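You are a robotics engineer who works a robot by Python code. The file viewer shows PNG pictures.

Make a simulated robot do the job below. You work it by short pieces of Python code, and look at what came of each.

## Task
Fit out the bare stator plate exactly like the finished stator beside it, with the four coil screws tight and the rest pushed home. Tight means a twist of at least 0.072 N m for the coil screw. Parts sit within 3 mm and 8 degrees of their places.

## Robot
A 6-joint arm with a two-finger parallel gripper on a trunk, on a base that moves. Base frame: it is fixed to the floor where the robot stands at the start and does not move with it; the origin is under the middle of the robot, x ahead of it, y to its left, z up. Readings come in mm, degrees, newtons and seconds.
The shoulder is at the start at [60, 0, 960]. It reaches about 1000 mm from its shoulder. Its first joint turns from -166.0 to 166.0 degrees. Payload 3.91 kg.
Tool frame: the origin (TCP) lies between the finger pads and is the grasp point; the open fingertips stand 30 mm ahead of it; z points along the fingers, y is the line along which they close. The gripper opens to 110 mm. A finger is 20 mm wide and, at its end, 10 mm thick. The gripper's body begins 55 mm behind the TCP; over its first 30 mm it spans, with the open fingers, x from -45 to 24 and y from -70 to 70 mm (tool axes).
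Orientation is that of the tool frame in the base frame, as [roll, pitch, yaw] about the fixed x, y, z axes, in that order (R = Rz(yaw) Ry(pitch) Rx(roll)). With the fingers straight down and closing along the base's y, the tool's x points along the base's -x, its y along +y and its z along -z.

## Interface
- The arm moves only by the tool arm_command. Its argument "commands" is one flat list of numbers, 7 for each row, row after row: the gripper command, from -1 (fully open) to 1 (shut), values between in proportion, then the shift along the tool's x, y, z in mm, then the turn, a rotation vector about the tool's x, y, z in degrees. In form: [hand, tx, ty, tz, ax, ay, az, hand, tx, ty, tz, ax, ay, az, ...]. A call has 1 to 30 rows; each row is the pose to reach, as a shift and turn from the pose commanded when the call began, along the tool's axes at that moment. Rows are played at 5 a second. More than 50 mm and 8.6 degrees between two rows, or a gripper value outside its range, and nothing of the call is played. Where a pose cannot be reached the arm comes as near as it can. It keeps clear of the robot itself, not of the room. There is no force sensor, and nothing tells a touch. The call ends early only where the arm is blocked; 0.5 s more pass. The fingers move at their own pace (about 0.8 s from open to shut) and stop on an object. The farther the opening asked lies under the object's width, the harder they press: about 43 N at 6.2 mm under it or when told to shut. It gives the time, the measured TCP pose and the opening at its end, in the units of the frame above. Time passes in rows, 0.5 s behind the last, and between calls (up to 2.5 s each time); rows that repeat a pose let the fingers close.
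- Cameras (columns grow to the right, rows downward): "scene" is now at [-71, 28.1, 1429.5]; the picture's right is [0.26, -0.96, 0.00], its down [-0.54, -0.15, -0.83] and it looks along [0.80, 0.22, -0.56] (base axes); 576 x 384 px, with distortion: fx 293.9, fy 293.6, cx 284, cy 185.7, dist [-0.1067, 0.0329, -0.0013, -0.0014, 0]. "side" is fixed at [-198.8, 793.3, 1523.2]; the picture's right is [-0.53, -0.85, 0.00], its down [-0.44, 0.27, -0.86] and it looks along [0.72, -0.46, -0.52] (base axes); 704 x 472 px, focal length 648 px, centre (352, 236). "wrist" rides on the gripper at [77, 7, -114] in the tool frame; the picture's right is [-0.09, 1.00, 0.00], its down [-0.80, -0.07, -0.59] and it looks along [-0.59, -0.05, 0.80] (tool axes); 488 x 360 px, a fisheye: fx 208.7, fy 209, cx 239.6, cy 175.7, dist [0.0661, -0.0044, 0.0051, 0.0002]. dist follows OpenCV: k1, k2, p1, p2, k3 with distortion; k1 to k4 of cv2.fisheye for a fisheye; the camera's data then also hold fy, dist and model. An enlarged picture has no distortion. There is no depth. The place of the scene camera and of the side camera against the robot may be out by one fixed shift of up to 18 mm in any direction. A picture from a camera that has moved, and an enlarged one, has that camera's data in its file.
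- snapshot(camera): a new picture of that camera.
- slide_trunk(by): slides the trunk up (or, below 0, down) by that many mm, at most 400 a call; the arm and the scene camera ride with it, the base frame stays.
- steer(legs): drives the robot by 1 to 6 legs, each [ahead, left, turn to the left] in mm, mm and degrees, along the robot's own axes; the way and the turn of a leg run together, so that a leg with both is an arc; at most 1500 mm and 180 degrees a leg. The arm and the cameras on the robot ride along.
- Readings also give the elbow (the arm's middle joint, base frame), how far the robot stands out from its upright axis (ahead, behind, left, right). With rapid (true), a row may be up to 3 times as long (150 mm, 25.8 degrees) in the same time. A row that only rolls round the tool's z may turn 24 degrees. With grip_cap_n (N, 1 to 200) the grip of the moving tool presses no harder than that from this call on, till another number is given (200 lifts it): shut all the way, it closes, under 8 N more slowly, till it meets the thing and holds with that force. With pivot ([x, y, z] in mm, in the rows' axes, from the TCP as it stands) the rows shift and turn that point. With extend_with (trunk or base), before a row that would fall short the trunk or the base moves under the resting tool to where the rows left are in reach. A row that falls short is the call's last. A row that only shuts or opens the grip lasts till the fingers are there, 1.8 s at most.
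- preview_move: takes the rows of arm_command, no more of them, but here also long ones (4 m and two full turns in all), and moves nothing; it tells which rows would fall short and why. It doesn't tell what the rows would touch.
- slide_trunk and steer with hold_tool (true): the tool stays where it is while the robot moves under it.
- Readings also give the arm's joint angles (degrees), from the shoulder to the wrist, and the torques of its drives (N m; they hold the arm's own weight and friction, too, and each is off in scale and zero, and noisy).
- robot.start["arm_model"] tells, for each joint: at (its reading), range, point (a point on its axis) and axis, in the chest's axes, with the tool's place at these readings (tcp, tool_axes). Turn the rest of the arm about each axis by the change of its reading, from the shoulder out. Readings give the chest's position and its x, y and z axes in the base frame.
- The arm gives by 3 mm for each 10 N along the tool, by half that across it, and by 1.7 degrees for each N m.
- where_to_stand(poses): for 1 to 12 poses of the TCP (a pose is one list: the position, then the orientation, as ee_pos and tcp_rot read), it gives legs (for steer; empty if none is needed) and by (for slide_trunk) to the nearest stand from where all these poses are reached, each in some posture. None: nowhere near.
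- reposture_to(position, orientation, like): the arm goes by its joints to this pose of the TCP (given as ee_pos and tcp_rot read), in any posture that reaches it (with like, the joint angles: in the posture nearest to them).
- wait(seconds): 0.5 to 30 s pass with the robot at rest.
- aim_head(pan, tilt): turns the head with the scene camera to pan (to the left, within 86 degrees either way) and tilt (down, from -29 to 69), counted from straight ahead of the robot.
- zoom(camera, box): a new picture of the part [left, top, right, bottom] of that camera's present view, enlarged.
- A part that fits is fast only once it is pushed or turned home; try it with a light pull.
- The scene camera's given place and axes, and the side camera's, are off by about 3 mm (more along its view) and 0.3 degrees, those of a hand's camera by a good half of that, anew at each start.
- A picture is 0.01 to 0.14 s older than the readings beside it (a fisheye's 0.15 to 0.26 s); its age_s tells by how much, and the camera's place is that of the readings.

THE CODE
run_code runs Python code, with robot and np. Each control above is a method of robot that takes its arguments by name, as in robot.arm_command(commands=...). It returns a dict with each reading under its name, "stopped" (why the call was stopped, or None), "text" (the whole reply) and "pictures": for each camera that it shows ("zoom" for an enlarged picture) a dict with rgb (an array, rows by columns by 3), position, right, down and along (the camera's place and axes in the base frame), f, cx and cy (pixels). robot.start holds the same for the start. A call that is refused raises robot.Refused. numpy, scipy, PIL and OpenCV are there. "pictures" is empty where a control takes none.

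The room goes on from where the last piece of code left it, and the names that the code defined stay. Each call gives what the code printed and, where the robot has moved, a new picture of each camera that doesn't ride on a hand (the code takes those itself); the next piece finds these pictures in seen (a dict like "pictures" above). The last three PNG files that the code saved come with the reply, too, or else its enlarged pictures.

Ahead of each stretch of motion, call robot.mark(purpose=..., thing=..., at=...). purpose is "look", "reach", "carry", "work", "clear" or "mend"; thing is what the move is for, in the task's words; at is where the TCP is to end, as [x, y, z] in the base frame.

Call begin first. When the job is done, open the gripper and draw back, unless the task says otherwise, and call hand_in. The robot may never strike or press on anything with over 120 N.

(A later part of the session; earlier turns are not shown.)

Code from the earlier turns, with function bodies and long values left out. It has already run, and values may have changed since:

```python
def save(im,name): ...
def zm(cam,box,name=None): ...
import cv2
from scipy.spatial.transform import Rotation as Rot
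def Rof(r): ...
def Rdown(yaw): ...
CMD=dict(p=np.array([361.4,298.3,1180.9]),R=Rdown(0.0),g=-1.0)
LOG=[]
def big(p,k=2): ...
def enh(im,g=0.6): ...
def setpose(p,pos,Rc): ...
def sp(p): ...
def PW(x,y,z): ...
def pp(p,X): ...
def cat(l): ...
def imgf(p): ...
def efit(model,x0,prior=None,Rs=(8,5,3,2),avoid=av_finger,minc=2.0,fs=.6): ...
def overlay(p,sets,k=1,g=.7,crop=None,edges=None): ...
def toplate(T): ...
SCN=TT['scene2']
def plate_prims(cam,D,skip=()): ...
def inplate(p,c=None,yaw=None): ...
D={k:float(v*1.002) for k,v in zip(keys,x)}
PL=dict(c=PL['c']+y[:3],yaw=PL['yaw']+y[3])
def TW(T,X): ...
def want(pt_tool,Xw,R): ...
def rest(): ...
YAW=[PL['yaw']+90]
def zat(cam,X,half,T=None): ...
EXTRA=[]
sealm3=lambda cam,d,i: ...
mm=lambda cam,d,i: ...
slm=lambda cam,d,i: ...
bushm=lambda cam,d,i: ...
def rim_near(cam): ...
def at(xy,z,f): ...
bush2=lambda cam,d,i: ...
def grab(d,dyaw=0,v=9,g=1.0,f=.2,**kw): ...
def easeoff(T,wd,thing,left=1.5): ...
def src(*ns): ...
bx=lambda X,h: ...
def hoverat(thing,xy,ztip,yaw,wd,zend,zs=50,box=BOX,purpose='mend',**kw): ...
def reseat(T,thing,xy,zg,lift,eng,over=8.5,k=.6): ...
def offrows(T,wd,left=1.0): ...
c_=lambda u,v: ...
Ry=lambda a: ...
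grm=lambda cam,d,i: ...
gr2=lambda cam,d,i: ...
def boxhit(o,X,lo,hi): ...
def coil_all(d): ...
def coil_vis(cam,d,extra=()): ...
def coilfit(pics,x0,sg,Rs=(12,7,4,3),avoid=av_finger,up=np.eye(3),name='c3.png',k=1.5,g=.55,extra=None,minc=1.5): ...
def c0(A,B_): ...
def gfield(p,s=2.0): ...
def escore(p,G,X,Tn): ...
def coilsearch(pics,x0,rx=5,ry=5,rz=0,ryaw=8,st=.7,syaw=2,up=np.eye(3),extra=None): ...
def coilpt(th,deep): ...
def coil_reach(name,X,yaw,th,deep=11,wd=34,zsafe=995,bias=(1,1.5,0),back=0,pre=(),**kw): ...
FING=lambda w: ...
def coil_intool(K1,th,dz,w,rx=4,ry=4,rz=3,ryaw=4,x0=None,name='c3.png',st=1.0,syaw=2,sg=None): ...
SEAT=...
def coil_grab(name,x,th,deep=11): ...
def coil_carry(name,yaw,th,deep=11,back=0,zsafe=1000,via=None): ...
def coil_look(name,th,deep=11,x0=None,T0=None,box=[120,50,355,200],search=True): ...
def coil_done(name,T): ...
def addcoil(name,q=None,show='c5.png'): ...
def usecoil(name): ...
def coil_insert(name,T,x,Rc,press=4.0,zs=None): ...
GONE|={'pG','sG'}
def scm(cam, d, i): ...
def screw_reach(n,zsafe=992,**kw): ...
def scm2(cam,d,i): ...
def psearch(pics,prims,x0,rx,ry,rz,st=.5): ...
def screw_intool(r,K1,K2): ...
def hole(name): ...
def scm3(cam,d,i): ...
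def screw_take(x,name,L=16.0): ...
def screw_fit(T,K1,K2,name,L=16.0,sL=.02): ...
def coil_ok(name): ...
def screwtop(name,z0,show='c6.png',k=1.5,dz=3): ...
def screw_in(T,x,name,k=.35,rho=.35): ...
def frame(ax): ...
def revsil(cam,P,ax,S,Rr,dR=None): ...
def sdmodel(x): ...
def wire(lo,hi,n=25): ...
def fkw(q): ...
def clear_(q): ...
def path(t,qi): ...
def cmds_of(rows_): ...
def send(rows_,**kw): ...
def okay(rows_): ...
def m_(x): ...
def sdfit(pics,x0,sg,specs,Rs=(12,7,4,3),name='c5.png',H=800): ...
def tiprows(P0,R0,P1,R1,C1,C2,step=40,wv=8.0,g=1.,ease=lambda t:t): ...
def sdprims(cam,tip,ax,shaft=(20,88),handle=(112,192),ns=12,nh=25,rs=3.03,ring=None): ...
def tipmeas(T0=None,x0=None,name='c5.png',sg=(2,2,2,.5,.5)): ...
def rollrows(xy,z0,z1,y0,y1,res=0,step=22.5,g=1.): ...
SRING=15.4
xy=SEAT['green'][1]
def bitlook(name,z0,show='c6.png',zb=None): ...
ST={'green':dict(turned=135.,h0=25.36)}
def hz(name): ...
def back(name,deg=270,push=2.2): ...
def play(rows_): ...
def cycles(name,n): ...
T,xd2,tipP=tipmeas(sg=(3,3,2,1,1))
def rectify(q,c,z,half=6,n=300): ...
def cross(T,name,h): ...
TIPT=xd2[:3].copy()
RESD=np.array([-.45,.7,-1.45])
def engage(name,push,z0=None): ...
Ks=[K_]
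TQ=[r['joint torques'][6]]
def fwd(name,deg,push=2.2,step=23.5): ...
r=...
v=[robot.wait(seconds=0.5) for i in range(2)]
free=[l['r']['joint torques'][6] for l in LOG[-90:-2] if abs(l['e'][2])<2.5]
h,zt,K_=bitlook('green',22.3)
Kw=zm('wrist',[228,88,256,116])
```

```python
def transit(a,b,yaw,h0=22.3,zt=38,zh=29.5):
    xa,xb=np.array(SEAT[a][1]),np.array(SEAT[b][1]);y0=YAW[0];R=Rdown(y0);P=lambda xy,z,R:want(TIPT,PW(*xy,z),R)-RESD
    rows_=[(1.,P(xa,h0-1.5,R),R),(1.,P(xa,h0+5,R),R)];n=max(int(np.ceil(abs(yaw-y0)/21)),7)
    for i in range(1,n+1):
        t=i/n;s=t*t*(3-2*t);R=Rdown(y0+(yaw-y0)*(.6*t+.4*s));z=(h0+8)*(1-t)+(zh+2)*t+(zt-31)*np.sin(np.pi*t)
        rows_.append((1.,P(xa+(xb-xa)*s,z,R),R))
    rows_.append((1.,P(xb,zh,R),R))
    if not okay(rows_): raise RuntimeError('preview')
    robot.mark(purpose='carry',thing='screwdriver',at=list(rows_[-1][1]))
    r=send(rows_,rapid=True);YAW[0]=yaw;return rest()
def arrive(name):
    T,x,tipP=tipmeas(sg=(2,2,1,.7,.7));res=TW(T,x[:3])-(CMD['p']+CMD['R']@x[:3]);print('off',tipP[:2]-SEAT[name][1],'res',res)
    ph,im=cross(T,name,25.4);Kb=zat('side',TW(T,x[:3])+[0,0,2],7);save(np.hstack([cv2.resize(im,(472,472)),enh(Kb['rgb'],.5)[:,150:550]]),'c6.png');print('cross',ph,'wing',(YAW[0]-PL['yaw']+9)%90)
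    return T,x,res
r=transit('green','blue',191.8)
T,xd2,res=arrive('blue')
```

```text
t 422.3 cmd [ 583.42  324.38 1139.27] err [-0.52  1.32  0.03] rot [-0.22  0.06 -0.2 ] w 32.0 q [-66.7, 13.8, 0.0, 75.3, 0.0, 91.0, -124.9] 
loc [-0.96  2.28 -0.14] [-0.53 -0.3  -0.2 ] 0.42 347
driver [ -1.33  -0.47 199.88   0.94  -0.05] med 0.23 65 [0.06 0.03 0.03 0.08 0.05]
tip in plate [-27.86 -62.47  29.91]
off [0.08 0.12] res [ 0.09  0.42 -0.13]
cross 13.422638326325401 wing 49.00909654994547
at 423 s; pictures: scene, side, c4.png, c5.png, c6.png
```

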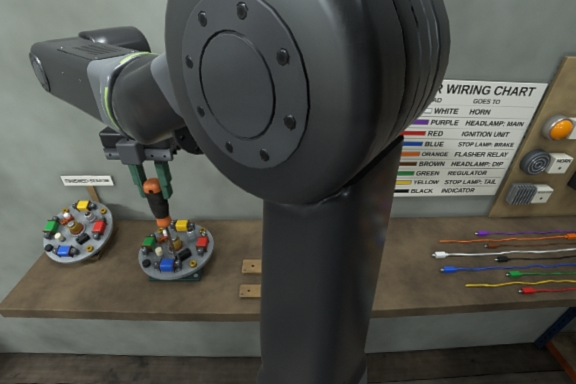

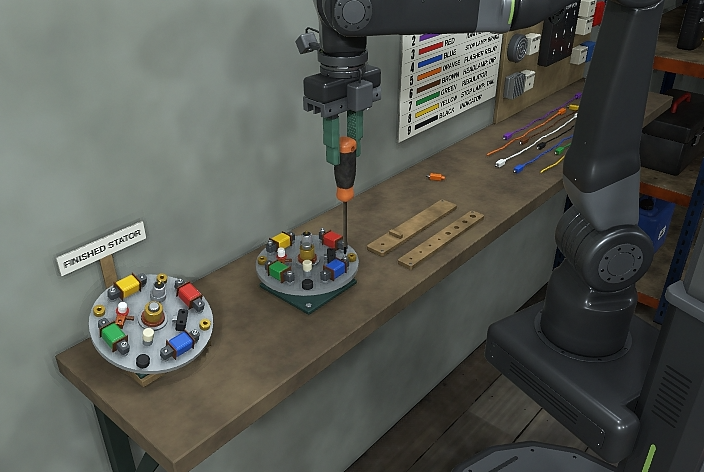

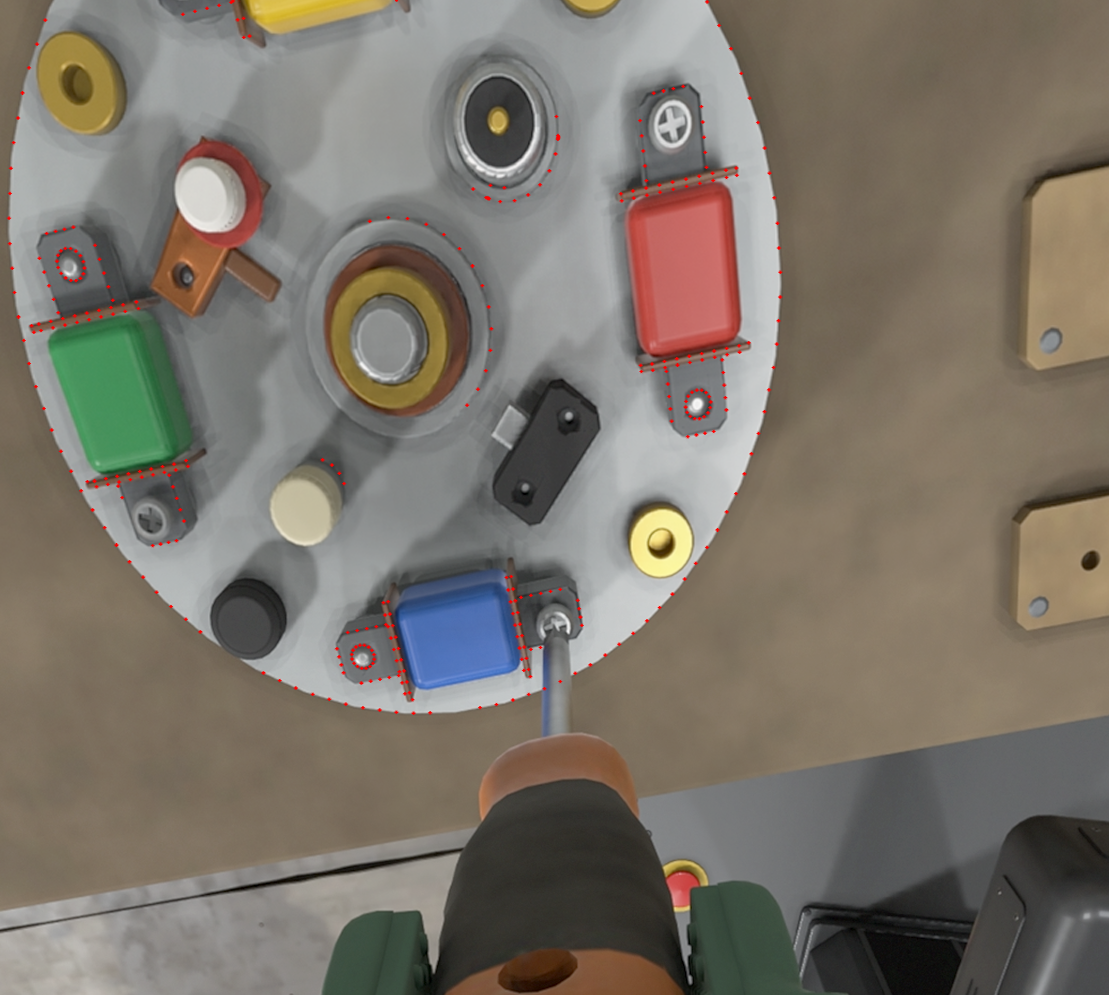

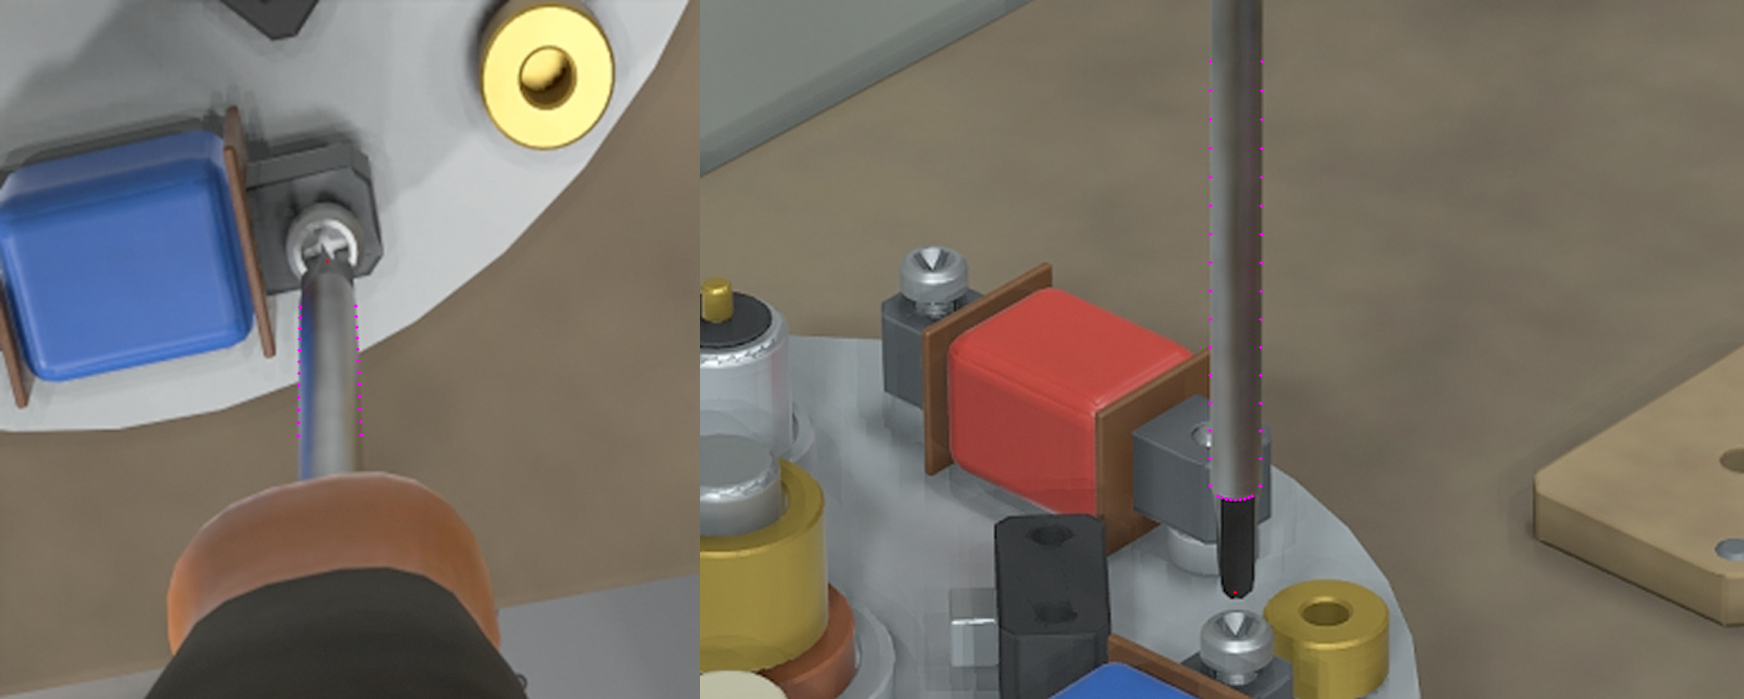

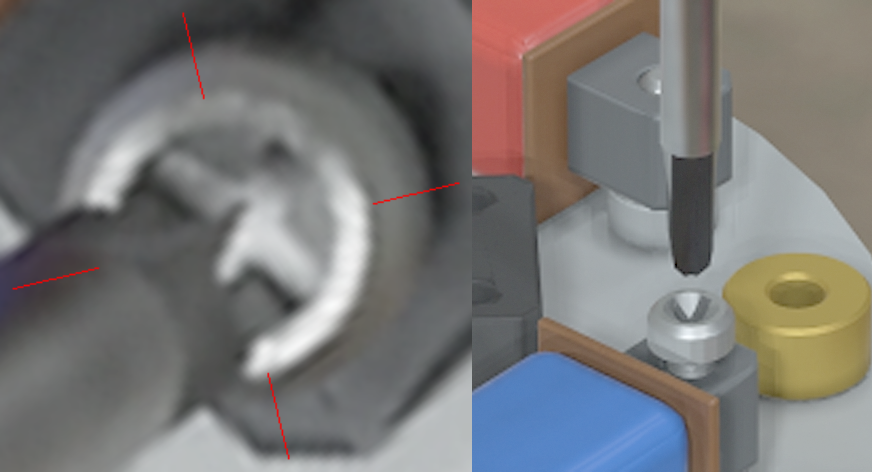

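```python
import inspect
ST['blue']=dict(turned=0.,h0=25.4)
rows_=engage('blue',2.2)
robot.mark(purpose='work',thing='coil screw',at=list(rows_[-1][1]))
r=play(rows_)
h,zt,K=bitlook('blue',25.4)
```

```text
t 424.0 cmd [ 583.42  324.38 1130.07] err [-1.12  0.32  2.93] rot [-0.08 -0.12  0.2 ] w 32.0 q [-66.8, 13.8, 0.0, 76.5, -0.1, 89.6, -125.2] 
   tq [-0.32, -8.9, -0.54, -6.87, -0.45, 0.01, 0.0]
blue head top [25.37] tip dy -0.06 tip z 22.39 depth 2.97
at 424 s; pictures: scene, side, c6.png
```

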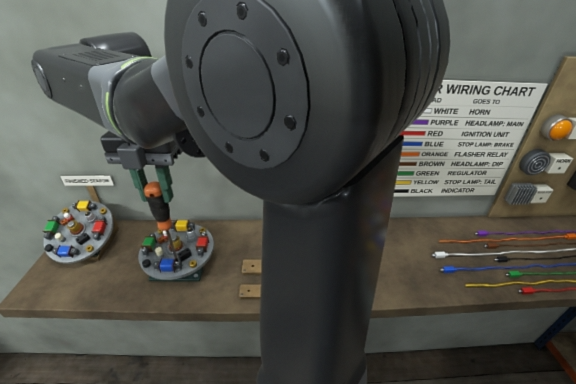

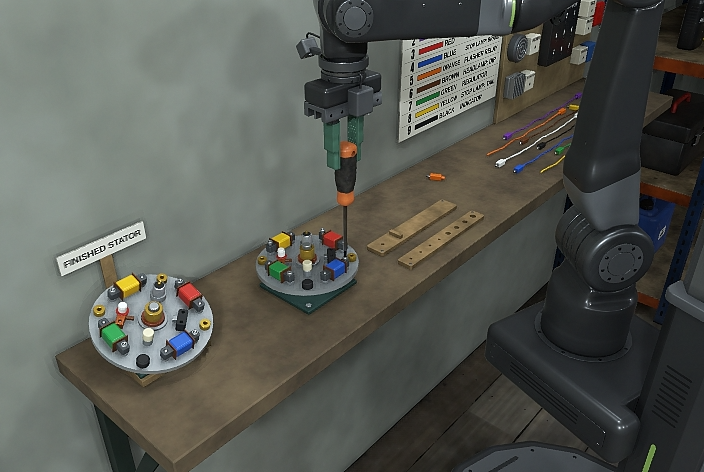

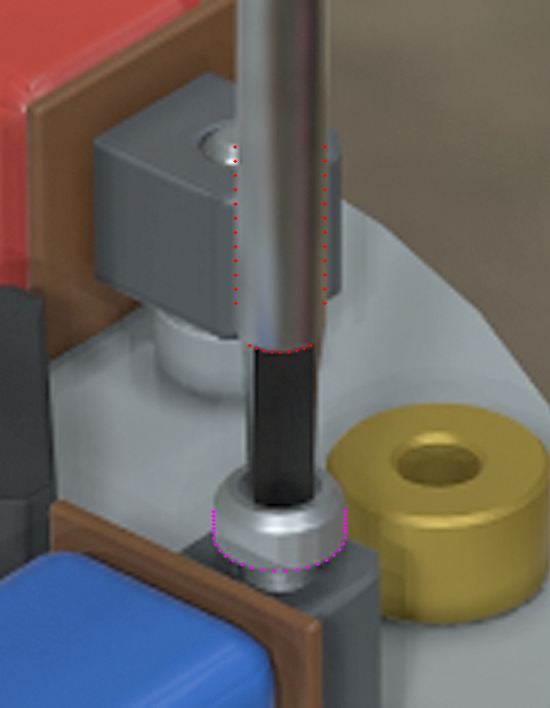

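```python
r=play(fwd('blue',290))
h,zt,K=bitlook('blue',hz('blue'));print('expected',hz('blue'))
if not r['stopped'] and abs(h-hz('blue'))<.2 and h-zt>2.2:
    r=play(back('blue',270));h,zt,K=bitlook('blue',hz('blue'))
    if not r['stopped'] and h-zt>2.2:
        r=play(fwd('blue',270));h,zt,K=bitlook('blue',hz('blue'));print('expected',hz('blue'))
```

```text
t 427.1 cmd [ 582.61  325.2  1129.42] err [-0.11  1.    2.88] rot [0.11 0.08 0.2 ] w 32.0 q [-66.7, 13.9, 0.0, 76.4, 0.2, 89.7, 164.7] 
   tq [0.12, -8.38, -0.37, -7.33, -0.59, -0.14, 0.02]
blue head top [24.74] tip dy 0.04 tip z 22.01 depth 2.73
expected 24.755555555555553
t 430.7 cmd [ 583.41  324.04 1129.42] err [0.49 1.36 1.68] rot [-0.37  0.26 -0.1 ] w 32.0 q [-66.6, 14.1, 0.0, 76.2, 0.1, 89.9, -105.4] 
   tq [0.06, -8.9, -0.45, -5.78, -0.4, -0.49, 0.03]
blue head top [24.73] tip dy -0.05 tip z 21.78 depth 2.95
t 433.6 cmd [ 582.61  325.2  1128.82] err [-1.01  1.4   1.88] rot [-0.4   0.06  0.2 ] w 32.0 q [-66.9, 14.1, 0.0, 76.3, 0.0, 89.8, 164.9] 
   tq [-0.78, -9.69, -0.34, -7.58, -0.46, -0.27, 0.09]
blue head top [24.16] tip dy 0.11 tip z 21.37 depth 2.79
expected 24.155555555555555
at 434 s; pictures: scene, side, c6.png
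```

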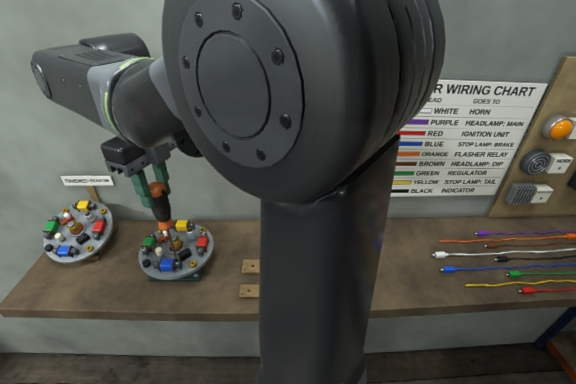

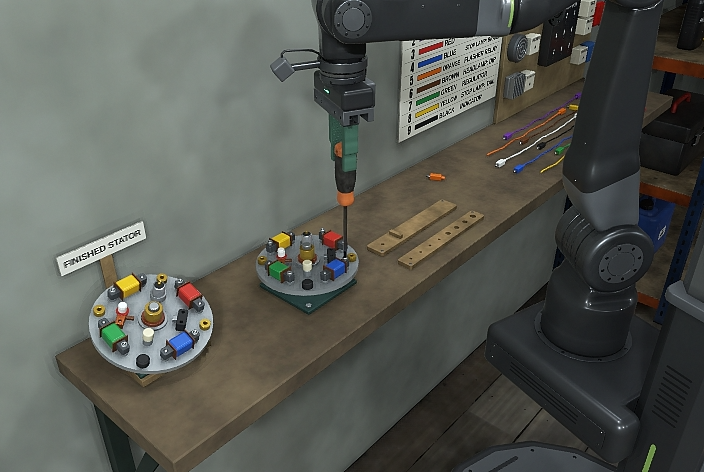

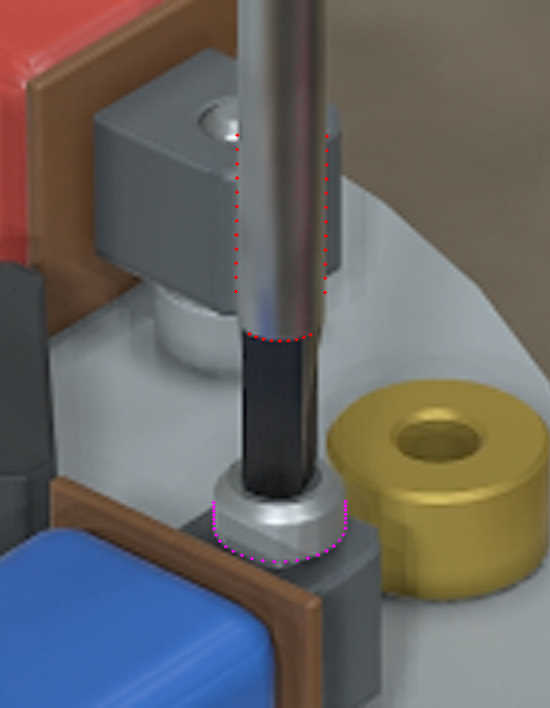

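```python
def safecyc(name,n,deg=270,fw=None):
    for i in range(n):
        r=play(back(name,deg));h,zt,K=bitlook(name,hz(name))
        if r['stopped'] or h-zt<2.2: print('CHECK engage');return False
        r=play(fwd(name,fw or deg));h,zt,K=bitlook(name,hz(name));print('expected',round(hz(name),2))
        if r['stopped'] or abs(h-hz(name))>.2 or h-zt<2.2: print('CHECK');return False
    return True
print(safecyc('blue',3),ST)
```

```text
t 437.2 cmd [ 583.41  324.04 1128.82] err [-0.81  1.26  1.58] rot [-0.1   0.01 -0.1 ] w 32.0 q [-66.6, 13.9, 0.0, 76.5, 0.0, 89.6, -105.2] 
   tq [-0.71, -9.12, -0.62, -6.2, -0.61, -0.32, 0.05]
blue head top [24.16] tip dy 0.1 tip z 21.23 depth 2.93
t 440.3 cmd [ 582.61  325.2  1128.22] err [0.09 1.6  2.08] rot [-0.06  0.31 -0.  ] w 31.9 q [-66.7, 14.1, 0.0, 76.4, 0.2, 89.7, 164.9] 
   tq [-0.82, -8.81, -0.5, -6.82, -0.45, -0.27, 0.05]
blue head top [23.58] tip dy -0.73 tip z 20.81 depth 2.78
expected 23.56
t 443.9 cmd [ 583.41  324.04 1128.22] err [-0.11  0.36  4.78] rot [ 0.59 -0.09  0.  ] w 31.9 q [-66.5, 13.7, 0.0, 76.4, 0.3, 89.4, -105.4] 
   tq [-0.08, -6.61, -0.51, -3.78, -0.22, 0.04, 0.02]
blue head top [23.58] tip dy 1.73 tip z 22.51 depth 1.07
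CHECK engage
False {'green': {'turned': 1452.0, 'h0': 25.416666666666668}, 'blue': {'turned': 830.0, 'h0': 25.4}}
at 444 s; pictures: scene, side, c6.png
```

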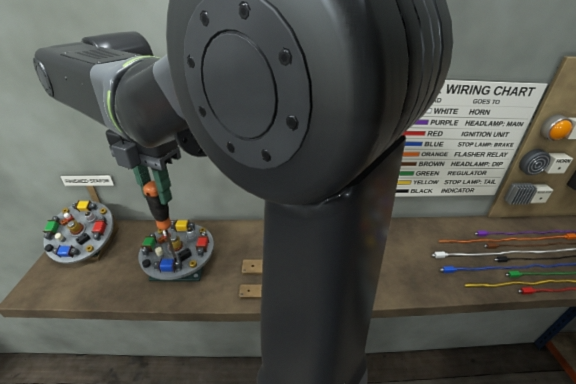

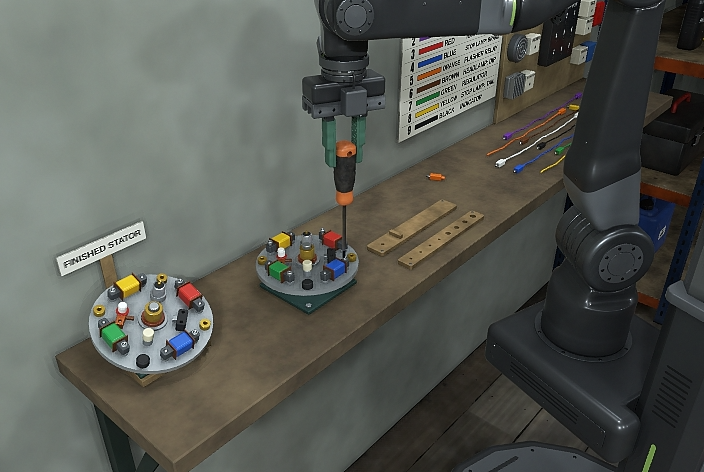

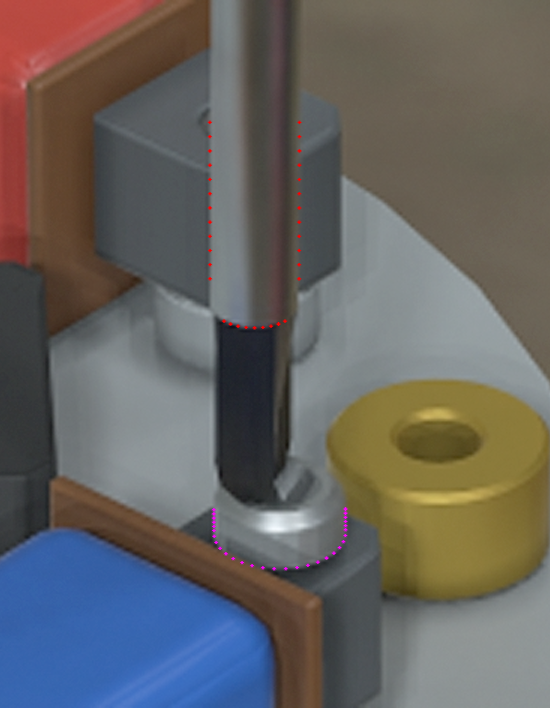

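```python
rest();r=LOG[-1]['r']
Tm=(np.array(r['ee_pos']),Rof(r['tcp_rot']))
T,x,tipP=tipmeas(T0=Tm,x0=xd2,sg=(3,3,1,1,1));print(x,xd2,'off',tipP[:2]-SEAT['blue'][1])
print('T-cmd',T[0]-CMD['p'], 'res',TW(T,x[:3])-(CMD['p']+CMD['R']@x[:3]))
```

```text
loc [-1.58  0.95 -0.52] [-0.14 -0.16  0.09] 0.47 368
driver [ -1.42  -0.36 199.4    0.04  -0.14] med 0.22 64 [0.12 0.04 0.05 0.15 0.05]
tip in plate [-29.81 -60.68  23.75]
[ -1.42  -0.36 199.4    0.04  -0.14] [ -1.33  -0.47 199.88   0.94  -0.05] off [-1.87  1.9 ]
T-cmd [-1.69  1.31  4.26] res [-0.83  2.89  4.27]
at 444 s; pictures: scene, side, c4.png, c5.png
```

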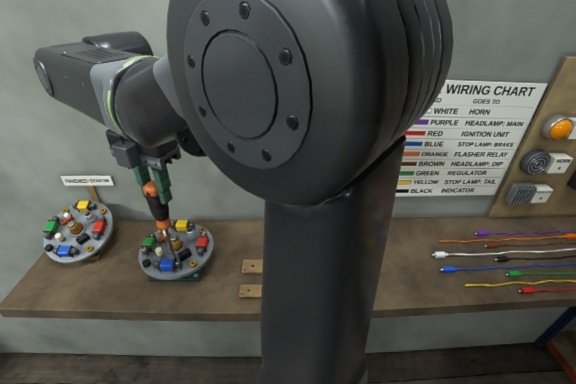

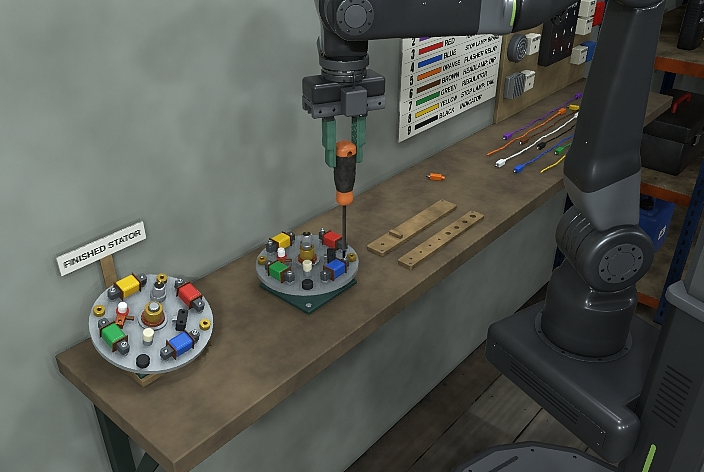

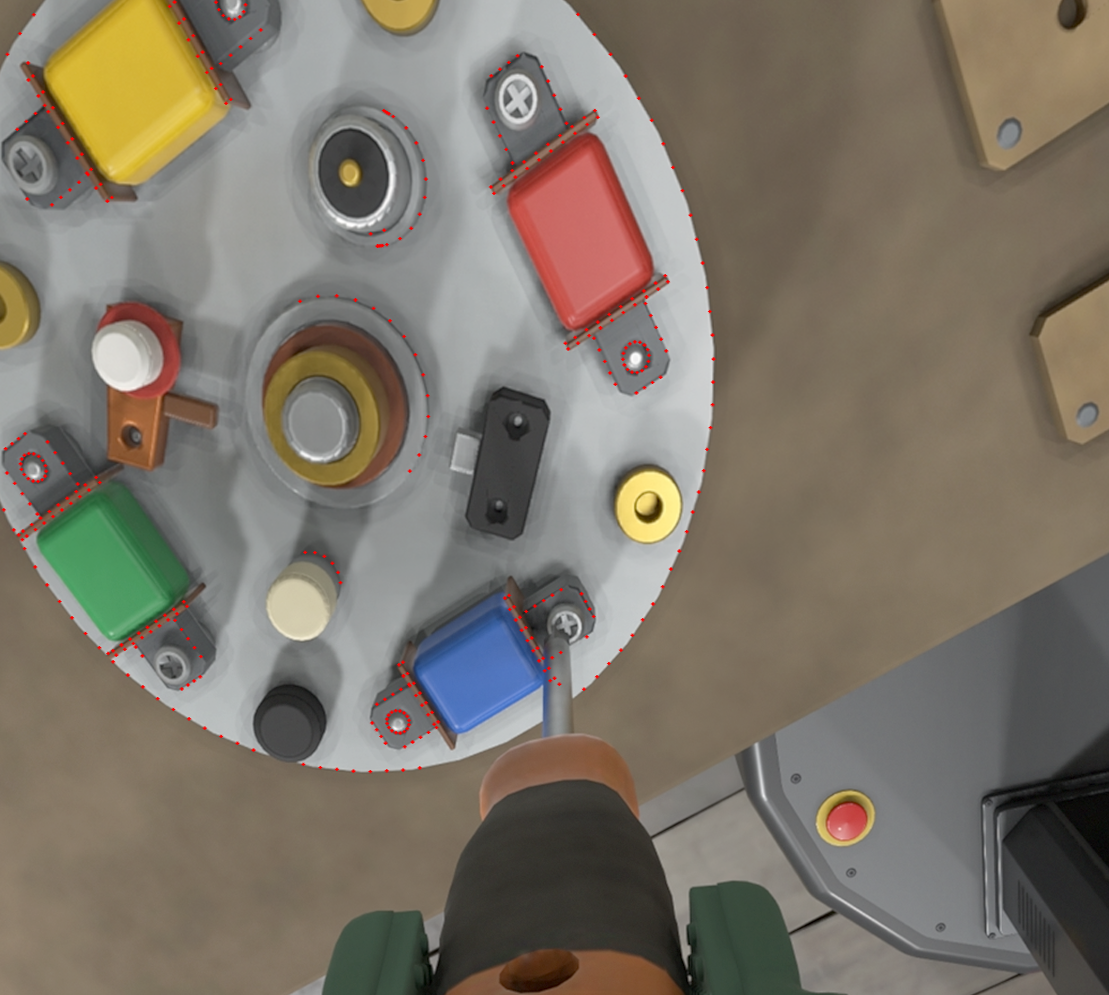

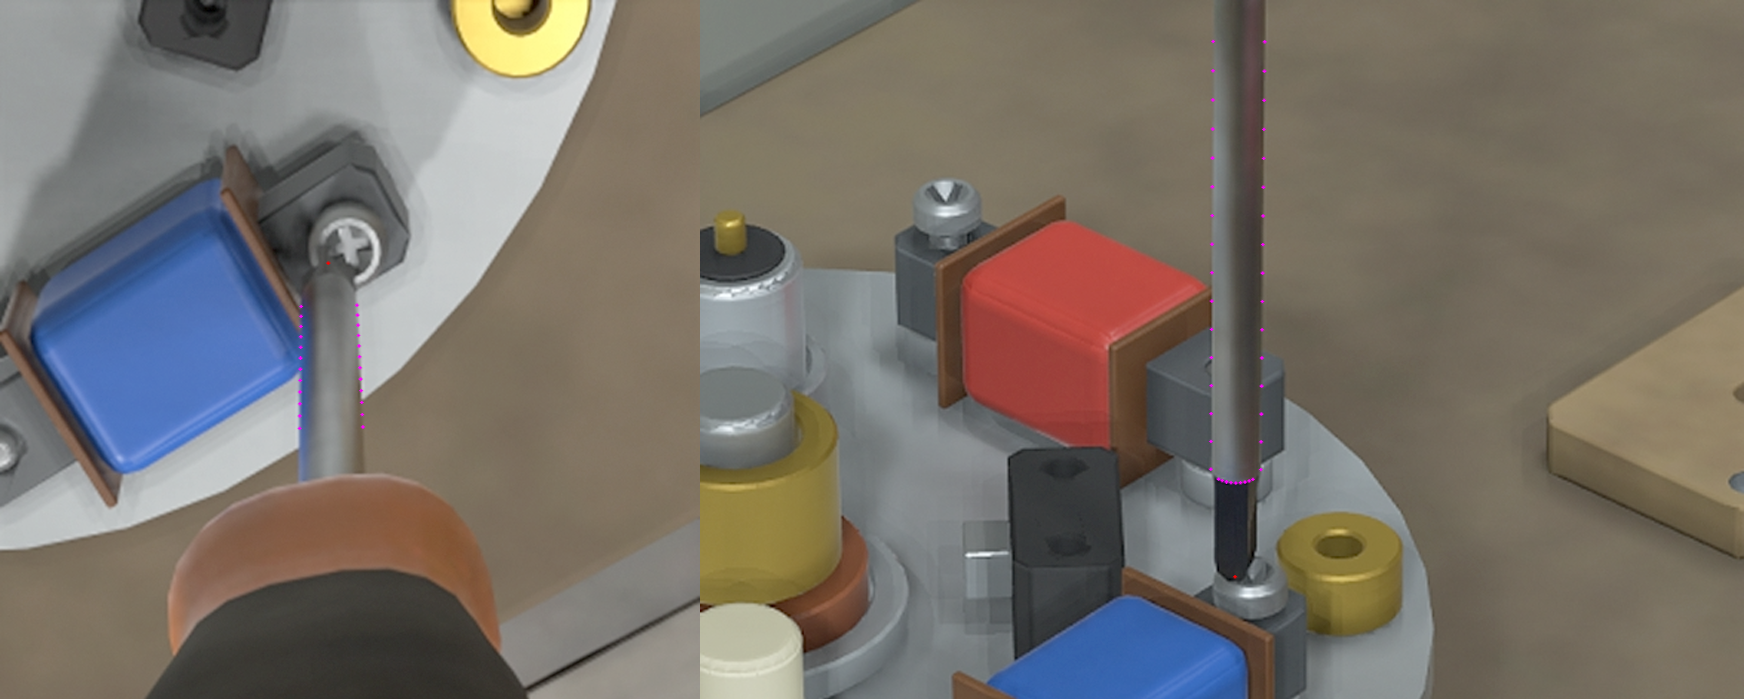

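```python
def hovermeas(name,show=True):
    r=LOG[-1].get('rest',LOG[-1]['r']);Tm=(np.array(r['ee_pos']),Rof(r['tcp_rot']))
    T,x,tipP=tipmeas(T0=(CMD['p'],CMD['R']),x0=xd2,sg=(2,2,1,.7,.7))
    off=tipP[:2]-SEAT[name][1];offw=PW(*tipP)-PW(*SEAT[name][1],tipP[2])
    aim=toplate((CMD['p']+RESD+CMD['R']@TIPT,CMD['R']))[0]
    print(name,'off',off.round(2),'z',round(tipP[2],2),'aim z',round(aim[2],2),'tip in tool',x[:3].round(2))
    return offw,tipP[2]-aim[2],x
R=Rdown(YAW[0]);h=hz('blue');P=lambda z:want(TIPT,PW(*SEAT['blue'][1],z),R)-RESD
rows_=[(1.,P(h+.5),R),(1.,P(h+2.6),R)]
robot.mark(purpose='mend',thing='coil screw',at=list(rows_[-1][1]))
r=play(rows_);rest();offw,dz,x=hovermeas('blue')
```

```text
t 445.1 cmd [ 583.41  324.04 1135.92] err [ 1.39  0.26 -0.42] rot [ 0.11  0.08 -0.1 ] w 31.9 q [-66.5, 13.8, 0.0, 76.0, 0.2, 90.1, -105.4] 
   tq [-0.2, -11.94, -0.33, -9.26, -0.88, -0.06, 0.09]
loc [-0.97  1.16 -1.89] [-0.04 -0.18 -0.06] 0.45 374
driver [ -2.54  -0.38 198.63   0.23  -0.05] med 0.11 65 [0.13 0.04 0.05 0.16 0.06]
tip in plate [-29.56 -62.47  26.05]
blue off [-1.62  0.11] z 26.05 aim z 26.16 tip in tool [ -2.54  -0.38 198.63]
at 446 s; pictures: scene, side, c4.png, c5.png
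```

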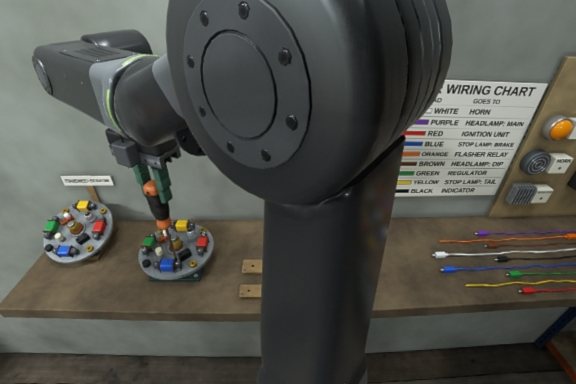

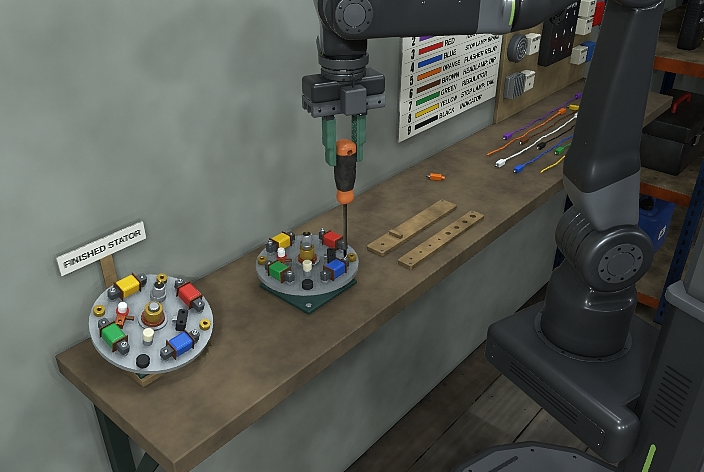

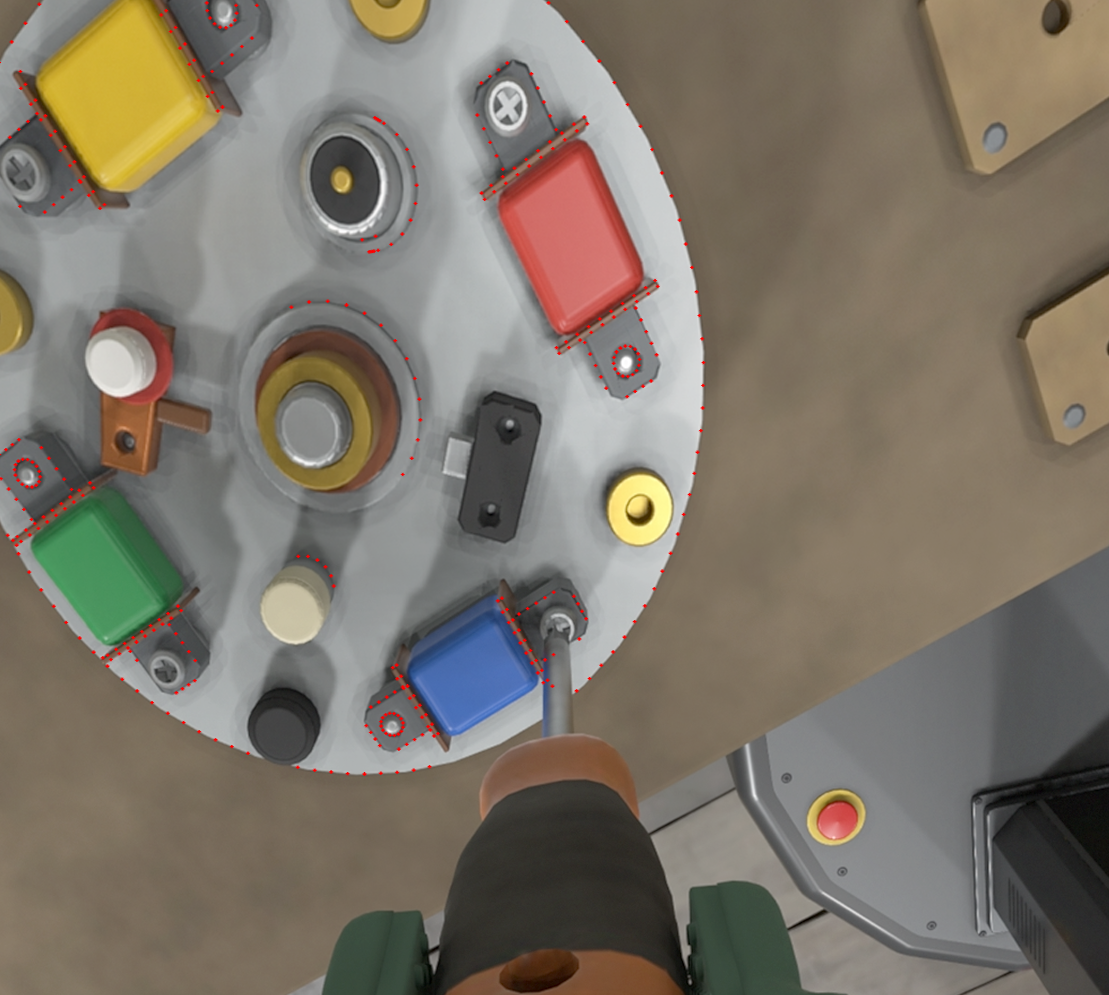

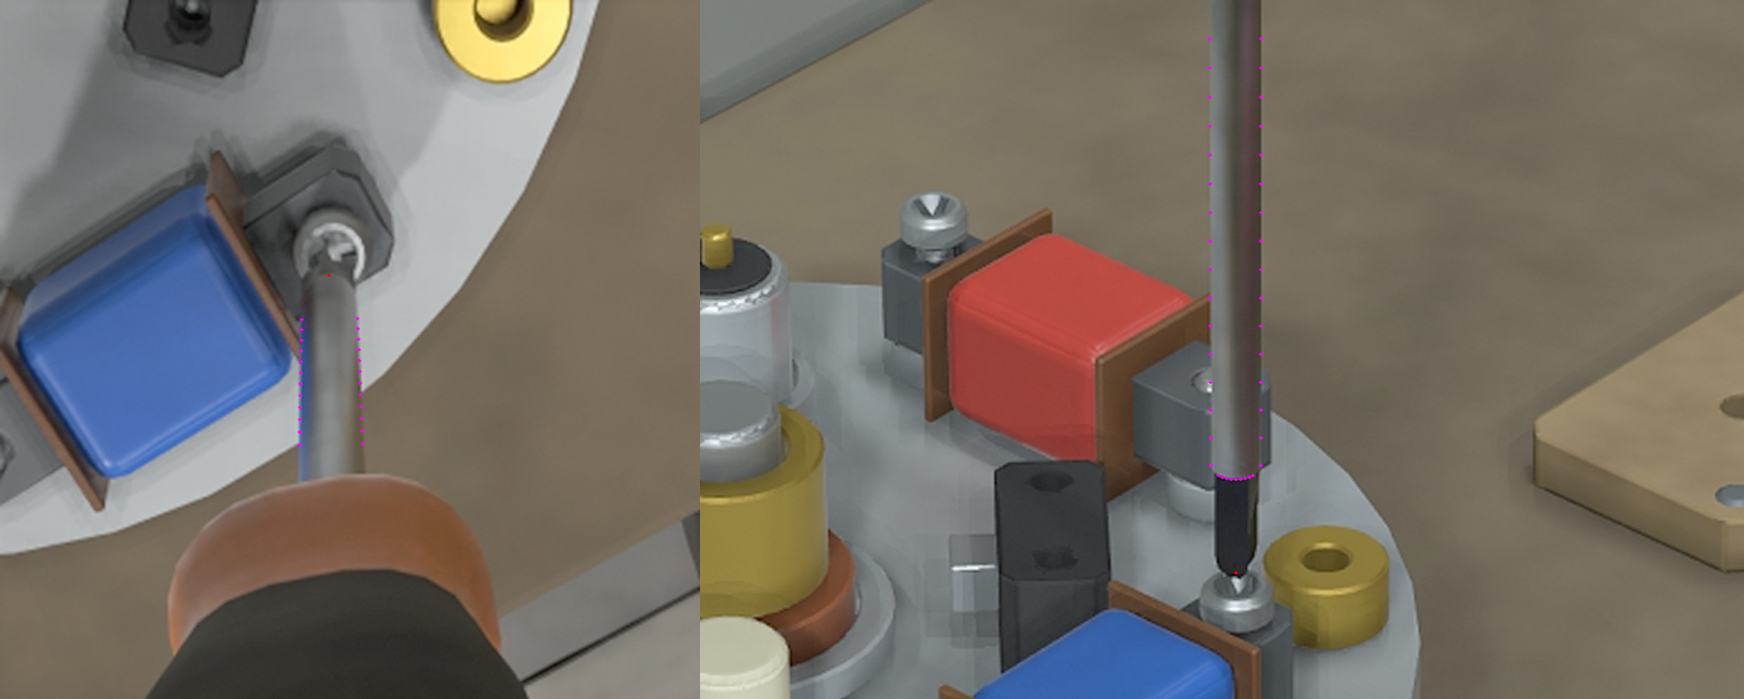

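```python
print(SRING)
K=zat('scene',PW(*SEAT['blue'][1],35),30);print(K['position'],K['rgb'].shape,K['f']);save(enh(K['rgb'],.5),'c6.png')
```

```text
15.4
[ 228.7   -1.7 1429.5] (384, 576, 3) 1781.2
at 446 s; pictures: c6.png
```

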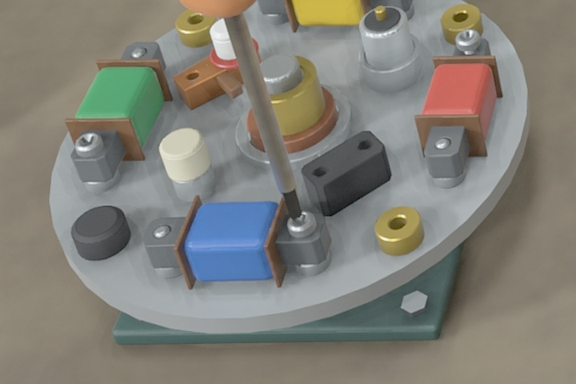

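```python
def turncam(q,w):
    Rq=np.stack([q['right'],q['down'],q['along']],1);return setpose(q,q['position'],Rq@Rot.from_rotvec(np.radians(w)).as_matrix())
def tip2(name,z0,show='c6.png',x0=None):
    xy=np.array(SEAT[name][1])
    Kc=zat('scene',PW(*xy,32),30);qc=inplate(setpose(Kc,*SCN));imgf(qc)
    cam=qc['position'];X,Tn=cat(list(plate_prims(cam,D,GONE).values())+[f(cam) for f in EXTRA])
    uv=pp(qc,X);k=(uv[:,0]>8)&(uv[:,0]<568)&(uv[:,1]>8)&(uv[:,1]<376);X=X[k];Tn=Tn[k]
    G=gfield(qc,1.5);b=max((escore(turncam(qc,[a,c,0]),G,X,Tn),a,c) for a in np.arange(-.4,.41,.04) for c in np.arange(-.4,.41,.04))
    w,inf=efit(lambda w:[(turncam(qc,w),X,Tn)],[b[1],b[2],0],lambda w:[w[2]*3],Rs=(3,2,2),avoid=None);qc=turncam(qc,w);imgf(qc)
    Ks=zat('side',PW(*xy,z0+22),24);qs=inplate(sp(Ks));imgf(qs)
    def m(x):
        ax=np.array([x[3]/57.3,x[4]/57.3,-1.]);ax/=np.linalg.norm(ax)
        return [(qs,)+sdprims(qs['position'],x[:3],ax,shaft=(16.5,55),handle=None,ring=SRING,ns=16),(qc,)+sdprims(qc['position'],x[:3],ax,shaft=(16.5,75),handle=None,ns=20)]
    Gs=gfield(qs,1.5);Gc=gfield(qc,1.5)
    b1=max((escore(qs,Gs,*m(np.r_[xy[0],xy[1]+dy,z,0,0])[0][1:]),dy,z) for dy in np.arange(-3,3.1,.25) for z in np.arange(z0-3,z0+3.1,.25))
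    b2=max((escore(qc,Gc,*m(np.r_[xy[0]+dx,xy[1]+b1[1],b1[2],0,0])[1][1:]),dx) for dx in np.arange(-3.5,3.6,.25))
    x,inf2=efit(m,np.r_[xy[0]+b2[1],xy[1]+b1[1],b1[2]+.7*b2[1],0,0],lambda x:[x[3]*.5,x[4]*.5],Rs=(8,4,3,2),avoid=None,minc=1.)
    print(name,'scene turn',w.round(2),inf['n'],round(inf['med'],2),'tip off',(x[:2]-xy).round(2),'z',round(x[2],2),'tilt',x[3:].round(2),'n',inf2['n'],round(inf2['med'],2),(inf2['sd']*.3).round(2))
    if show:
        a=overlay(qs,[(inf2['M'][0][1],(255,0,0)),(x[None,:3],(0,255,0))],k=1.5)[:700,280:780];c=overlay(qc,[(X,(255,0,255)),(inf2['M'][1][1],(255,0,0))],k=700/384)[:700]
        save(np.hstack([a[:min(len(a),len(c))],c[:min(len(a),len(c))]]),show)
    return x
xt=tip2('blue',26.1)
```

```text
blue scene turn [ 0.16 -0.05 -0.19] 490 0.59 tip off [-0.98  0.09] z 21.95 tilt [0.83 0.04] n 73 0.29 [0.06 0.04 0.06 0.06 0.05]
at 446 s; pictures: c6.png
```

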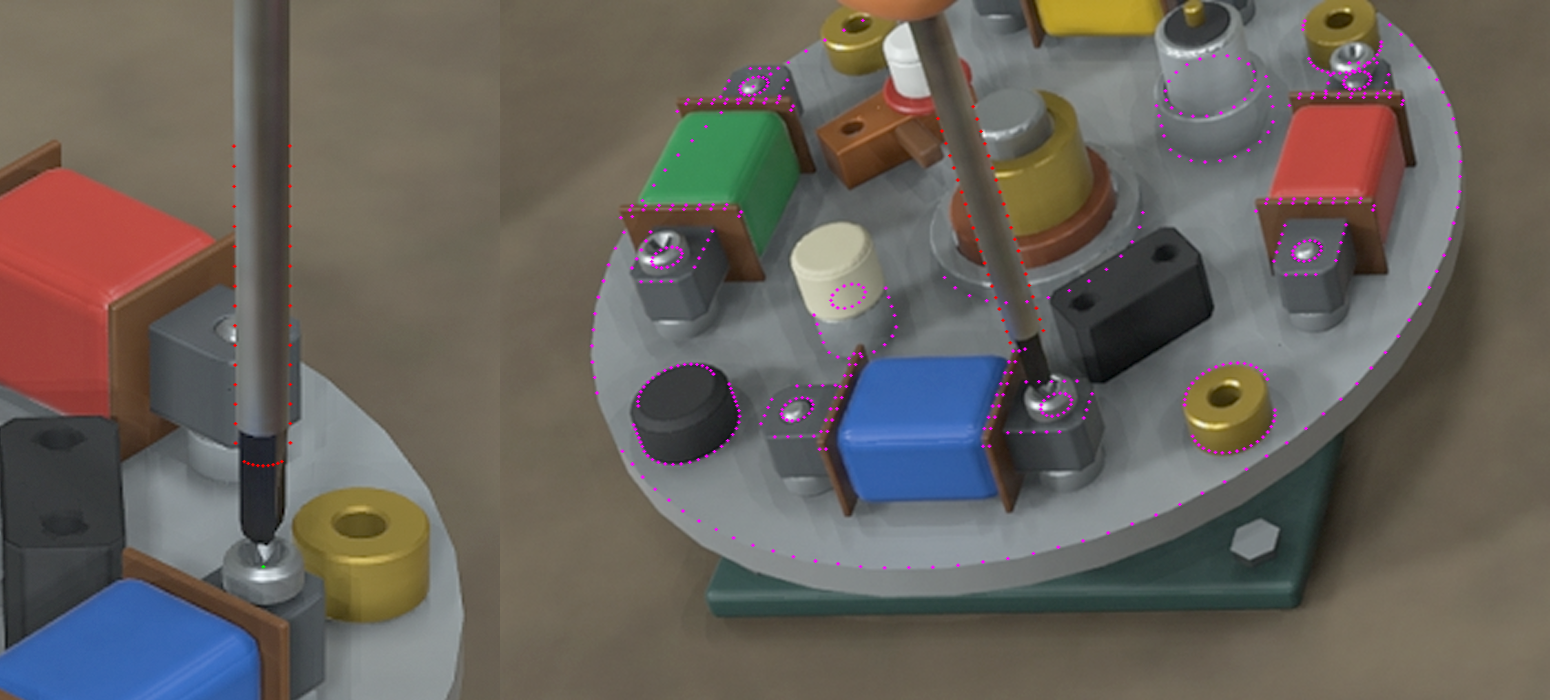

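```python
src=inspect.getsource(tip2).replace("""    b1=max((escore(qs,Gs,*m(np.r_[xy[0],xy[1]+dy,z,0,0])[0][1:]),dy,z) for dy in np.arange(-3,3.1,.25) for z in np.arange(z0-3,z0+3.1,.25))
""","""    dy=max((escore(qs,Gs,*m(np.r_[xy[0],xy[1]+dy,z0,0,0])[0][1:]),dy) for dy in np.arange(-3,3.1,.2))[1]
    b1=max((escore(qs,Gs,*[a[-9:] for a in m(np.r_[xy[0],xy[1]+dy,z,0,0])[0][1:]]),dy,z) for z in np.arange(z0-2.5,z0+2.6,.15))
""").replace("b1[2]+.7*b2[1]","b1[2]-.62*b2[1]").replace("Rs=(8,4,3,2)","Rs=(5,4,3,2)")
exec(src)
xt=tip2('blue',26.1)
def setaim(xt,tool=None):
    global RESD,TIPT
    if tool is not None: TIPT=np.array(tool,float)
    RESD=PW(*xt[:3])-CMD['p']-CMD['R']@TIPT;print('TIPT',TIPT,'RESD',RESD.round(2))
print(RESD,TIPT)
```

```text
blue scene turn [ 0.15 -0.05 -0.19] 488 0.59 tip off [-1.12  0.09] z 25.79 tilt [0.72 0.04] n 81 0.21 [0.05 0.03 0.03 0.06 0.05]
[-0.45  0.7  -1.45] [ -1.    -0.04 198.98]
at 446 s; pictures: c6.png
```

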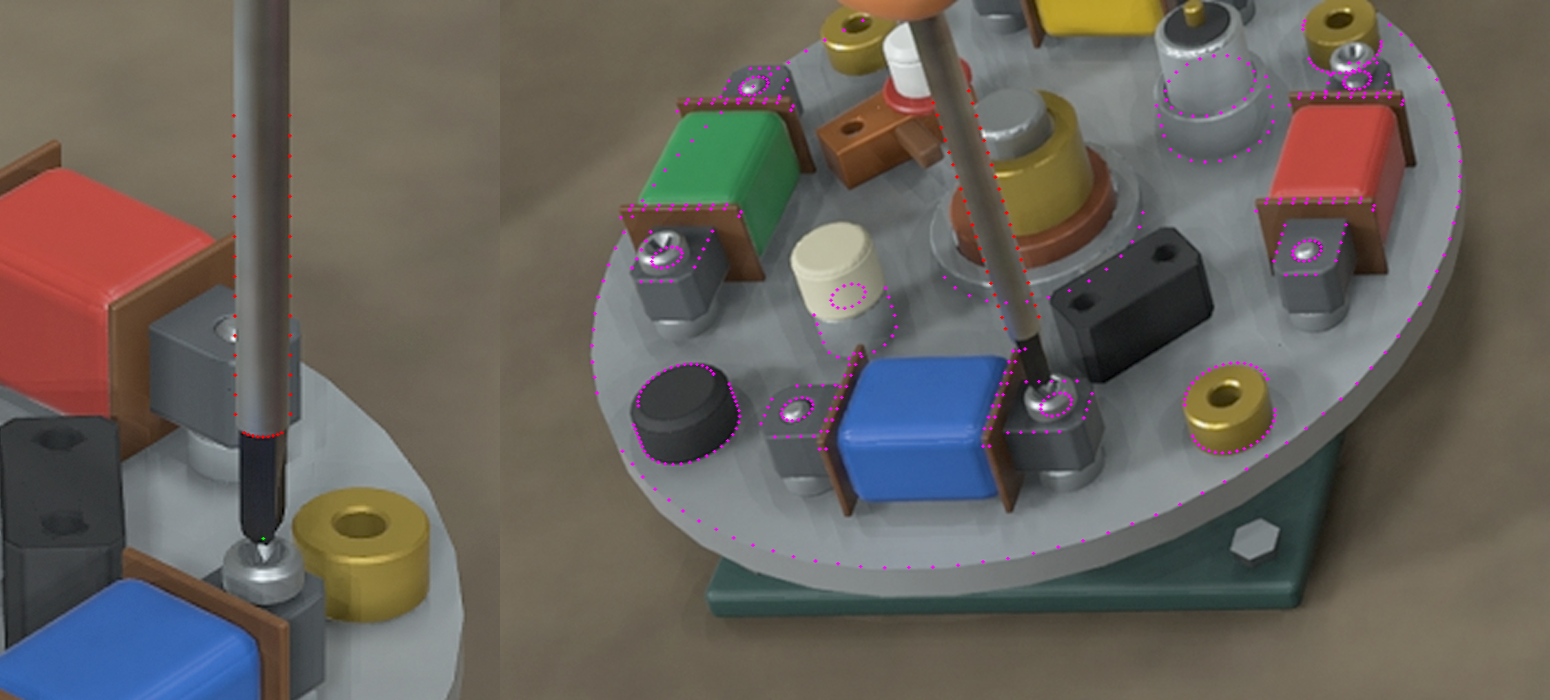

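```python
setaim(xt,(-1.9,-.38,199.1))
def down(name,push=2.2):
    h=max(hz(name),22.4);R=Rdown(YAW[0]);return [(1.,want(TIPT,PW(*SEAT[name][1],z),R)-RESD,R) for z in (h+1.0,h-1.5,h-2.9-push)]
rows_=down('blue');robot.mark(purpose='work',thing='coil screw',at=list(rows_[-1][1]))
r=play(rows_);h,zt,K=bitlook('blue',hz('blue'))
if not r['stopped'] and h-zt>2.2:
    r=play(fwd('blue',270));h,zt,K=bitlook('blue',hz('blue'));print('expected',hz('blue'))
    xt=tip2('blue',h-2.9,show='c5.png')
```

```text
TIPT [ -1.9   -0.38 199.1 ] RESD [-0.55  0.84 -1.7 ]
t 446.5 cmd [ 584.36  323.43 1128.59] err [-0.56  1.27  2.41] rot [-0.07  0.21  0.  ] w 31.9 q [-66.3, 14.1, 0.0, 76.4, 0.3, 89.6, -105.5] 
   tq [-0.86, -10.01, -0.54, -6.88, -0.67, -0.35, 0.11]
blue head top [23.58] tip dy 0.05 tip z 20.71 depth 2.87
t 449.2 cmd [ 583.18  325.9  1127.99] err [-1.88  1.2   2.51] rot [-0.1   0.01  0.2 ] w 31.9 q [-66.9, 14.1, 0.0, 76.5, 0.0, 89.5, 164.8] 
   tq [0.29, -9.89, -0.44, -7.49, -0.81, -0.32, 0.06]
blue head top [22.97] tip dy 0.15 tip z 20.15 depth 2.82
expected 22.955555555555556
blue scene turn [ 0.14 -0.05 -0.18] 484 0.58 tip off [-0.08  0.19] z 20.34 tilt [0.4  0.45] n 81 0.17 [0.06 0.03 0.03 0.06 0.05]
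at 449 s; pictures: scene, side, c6.png, c5.png
```

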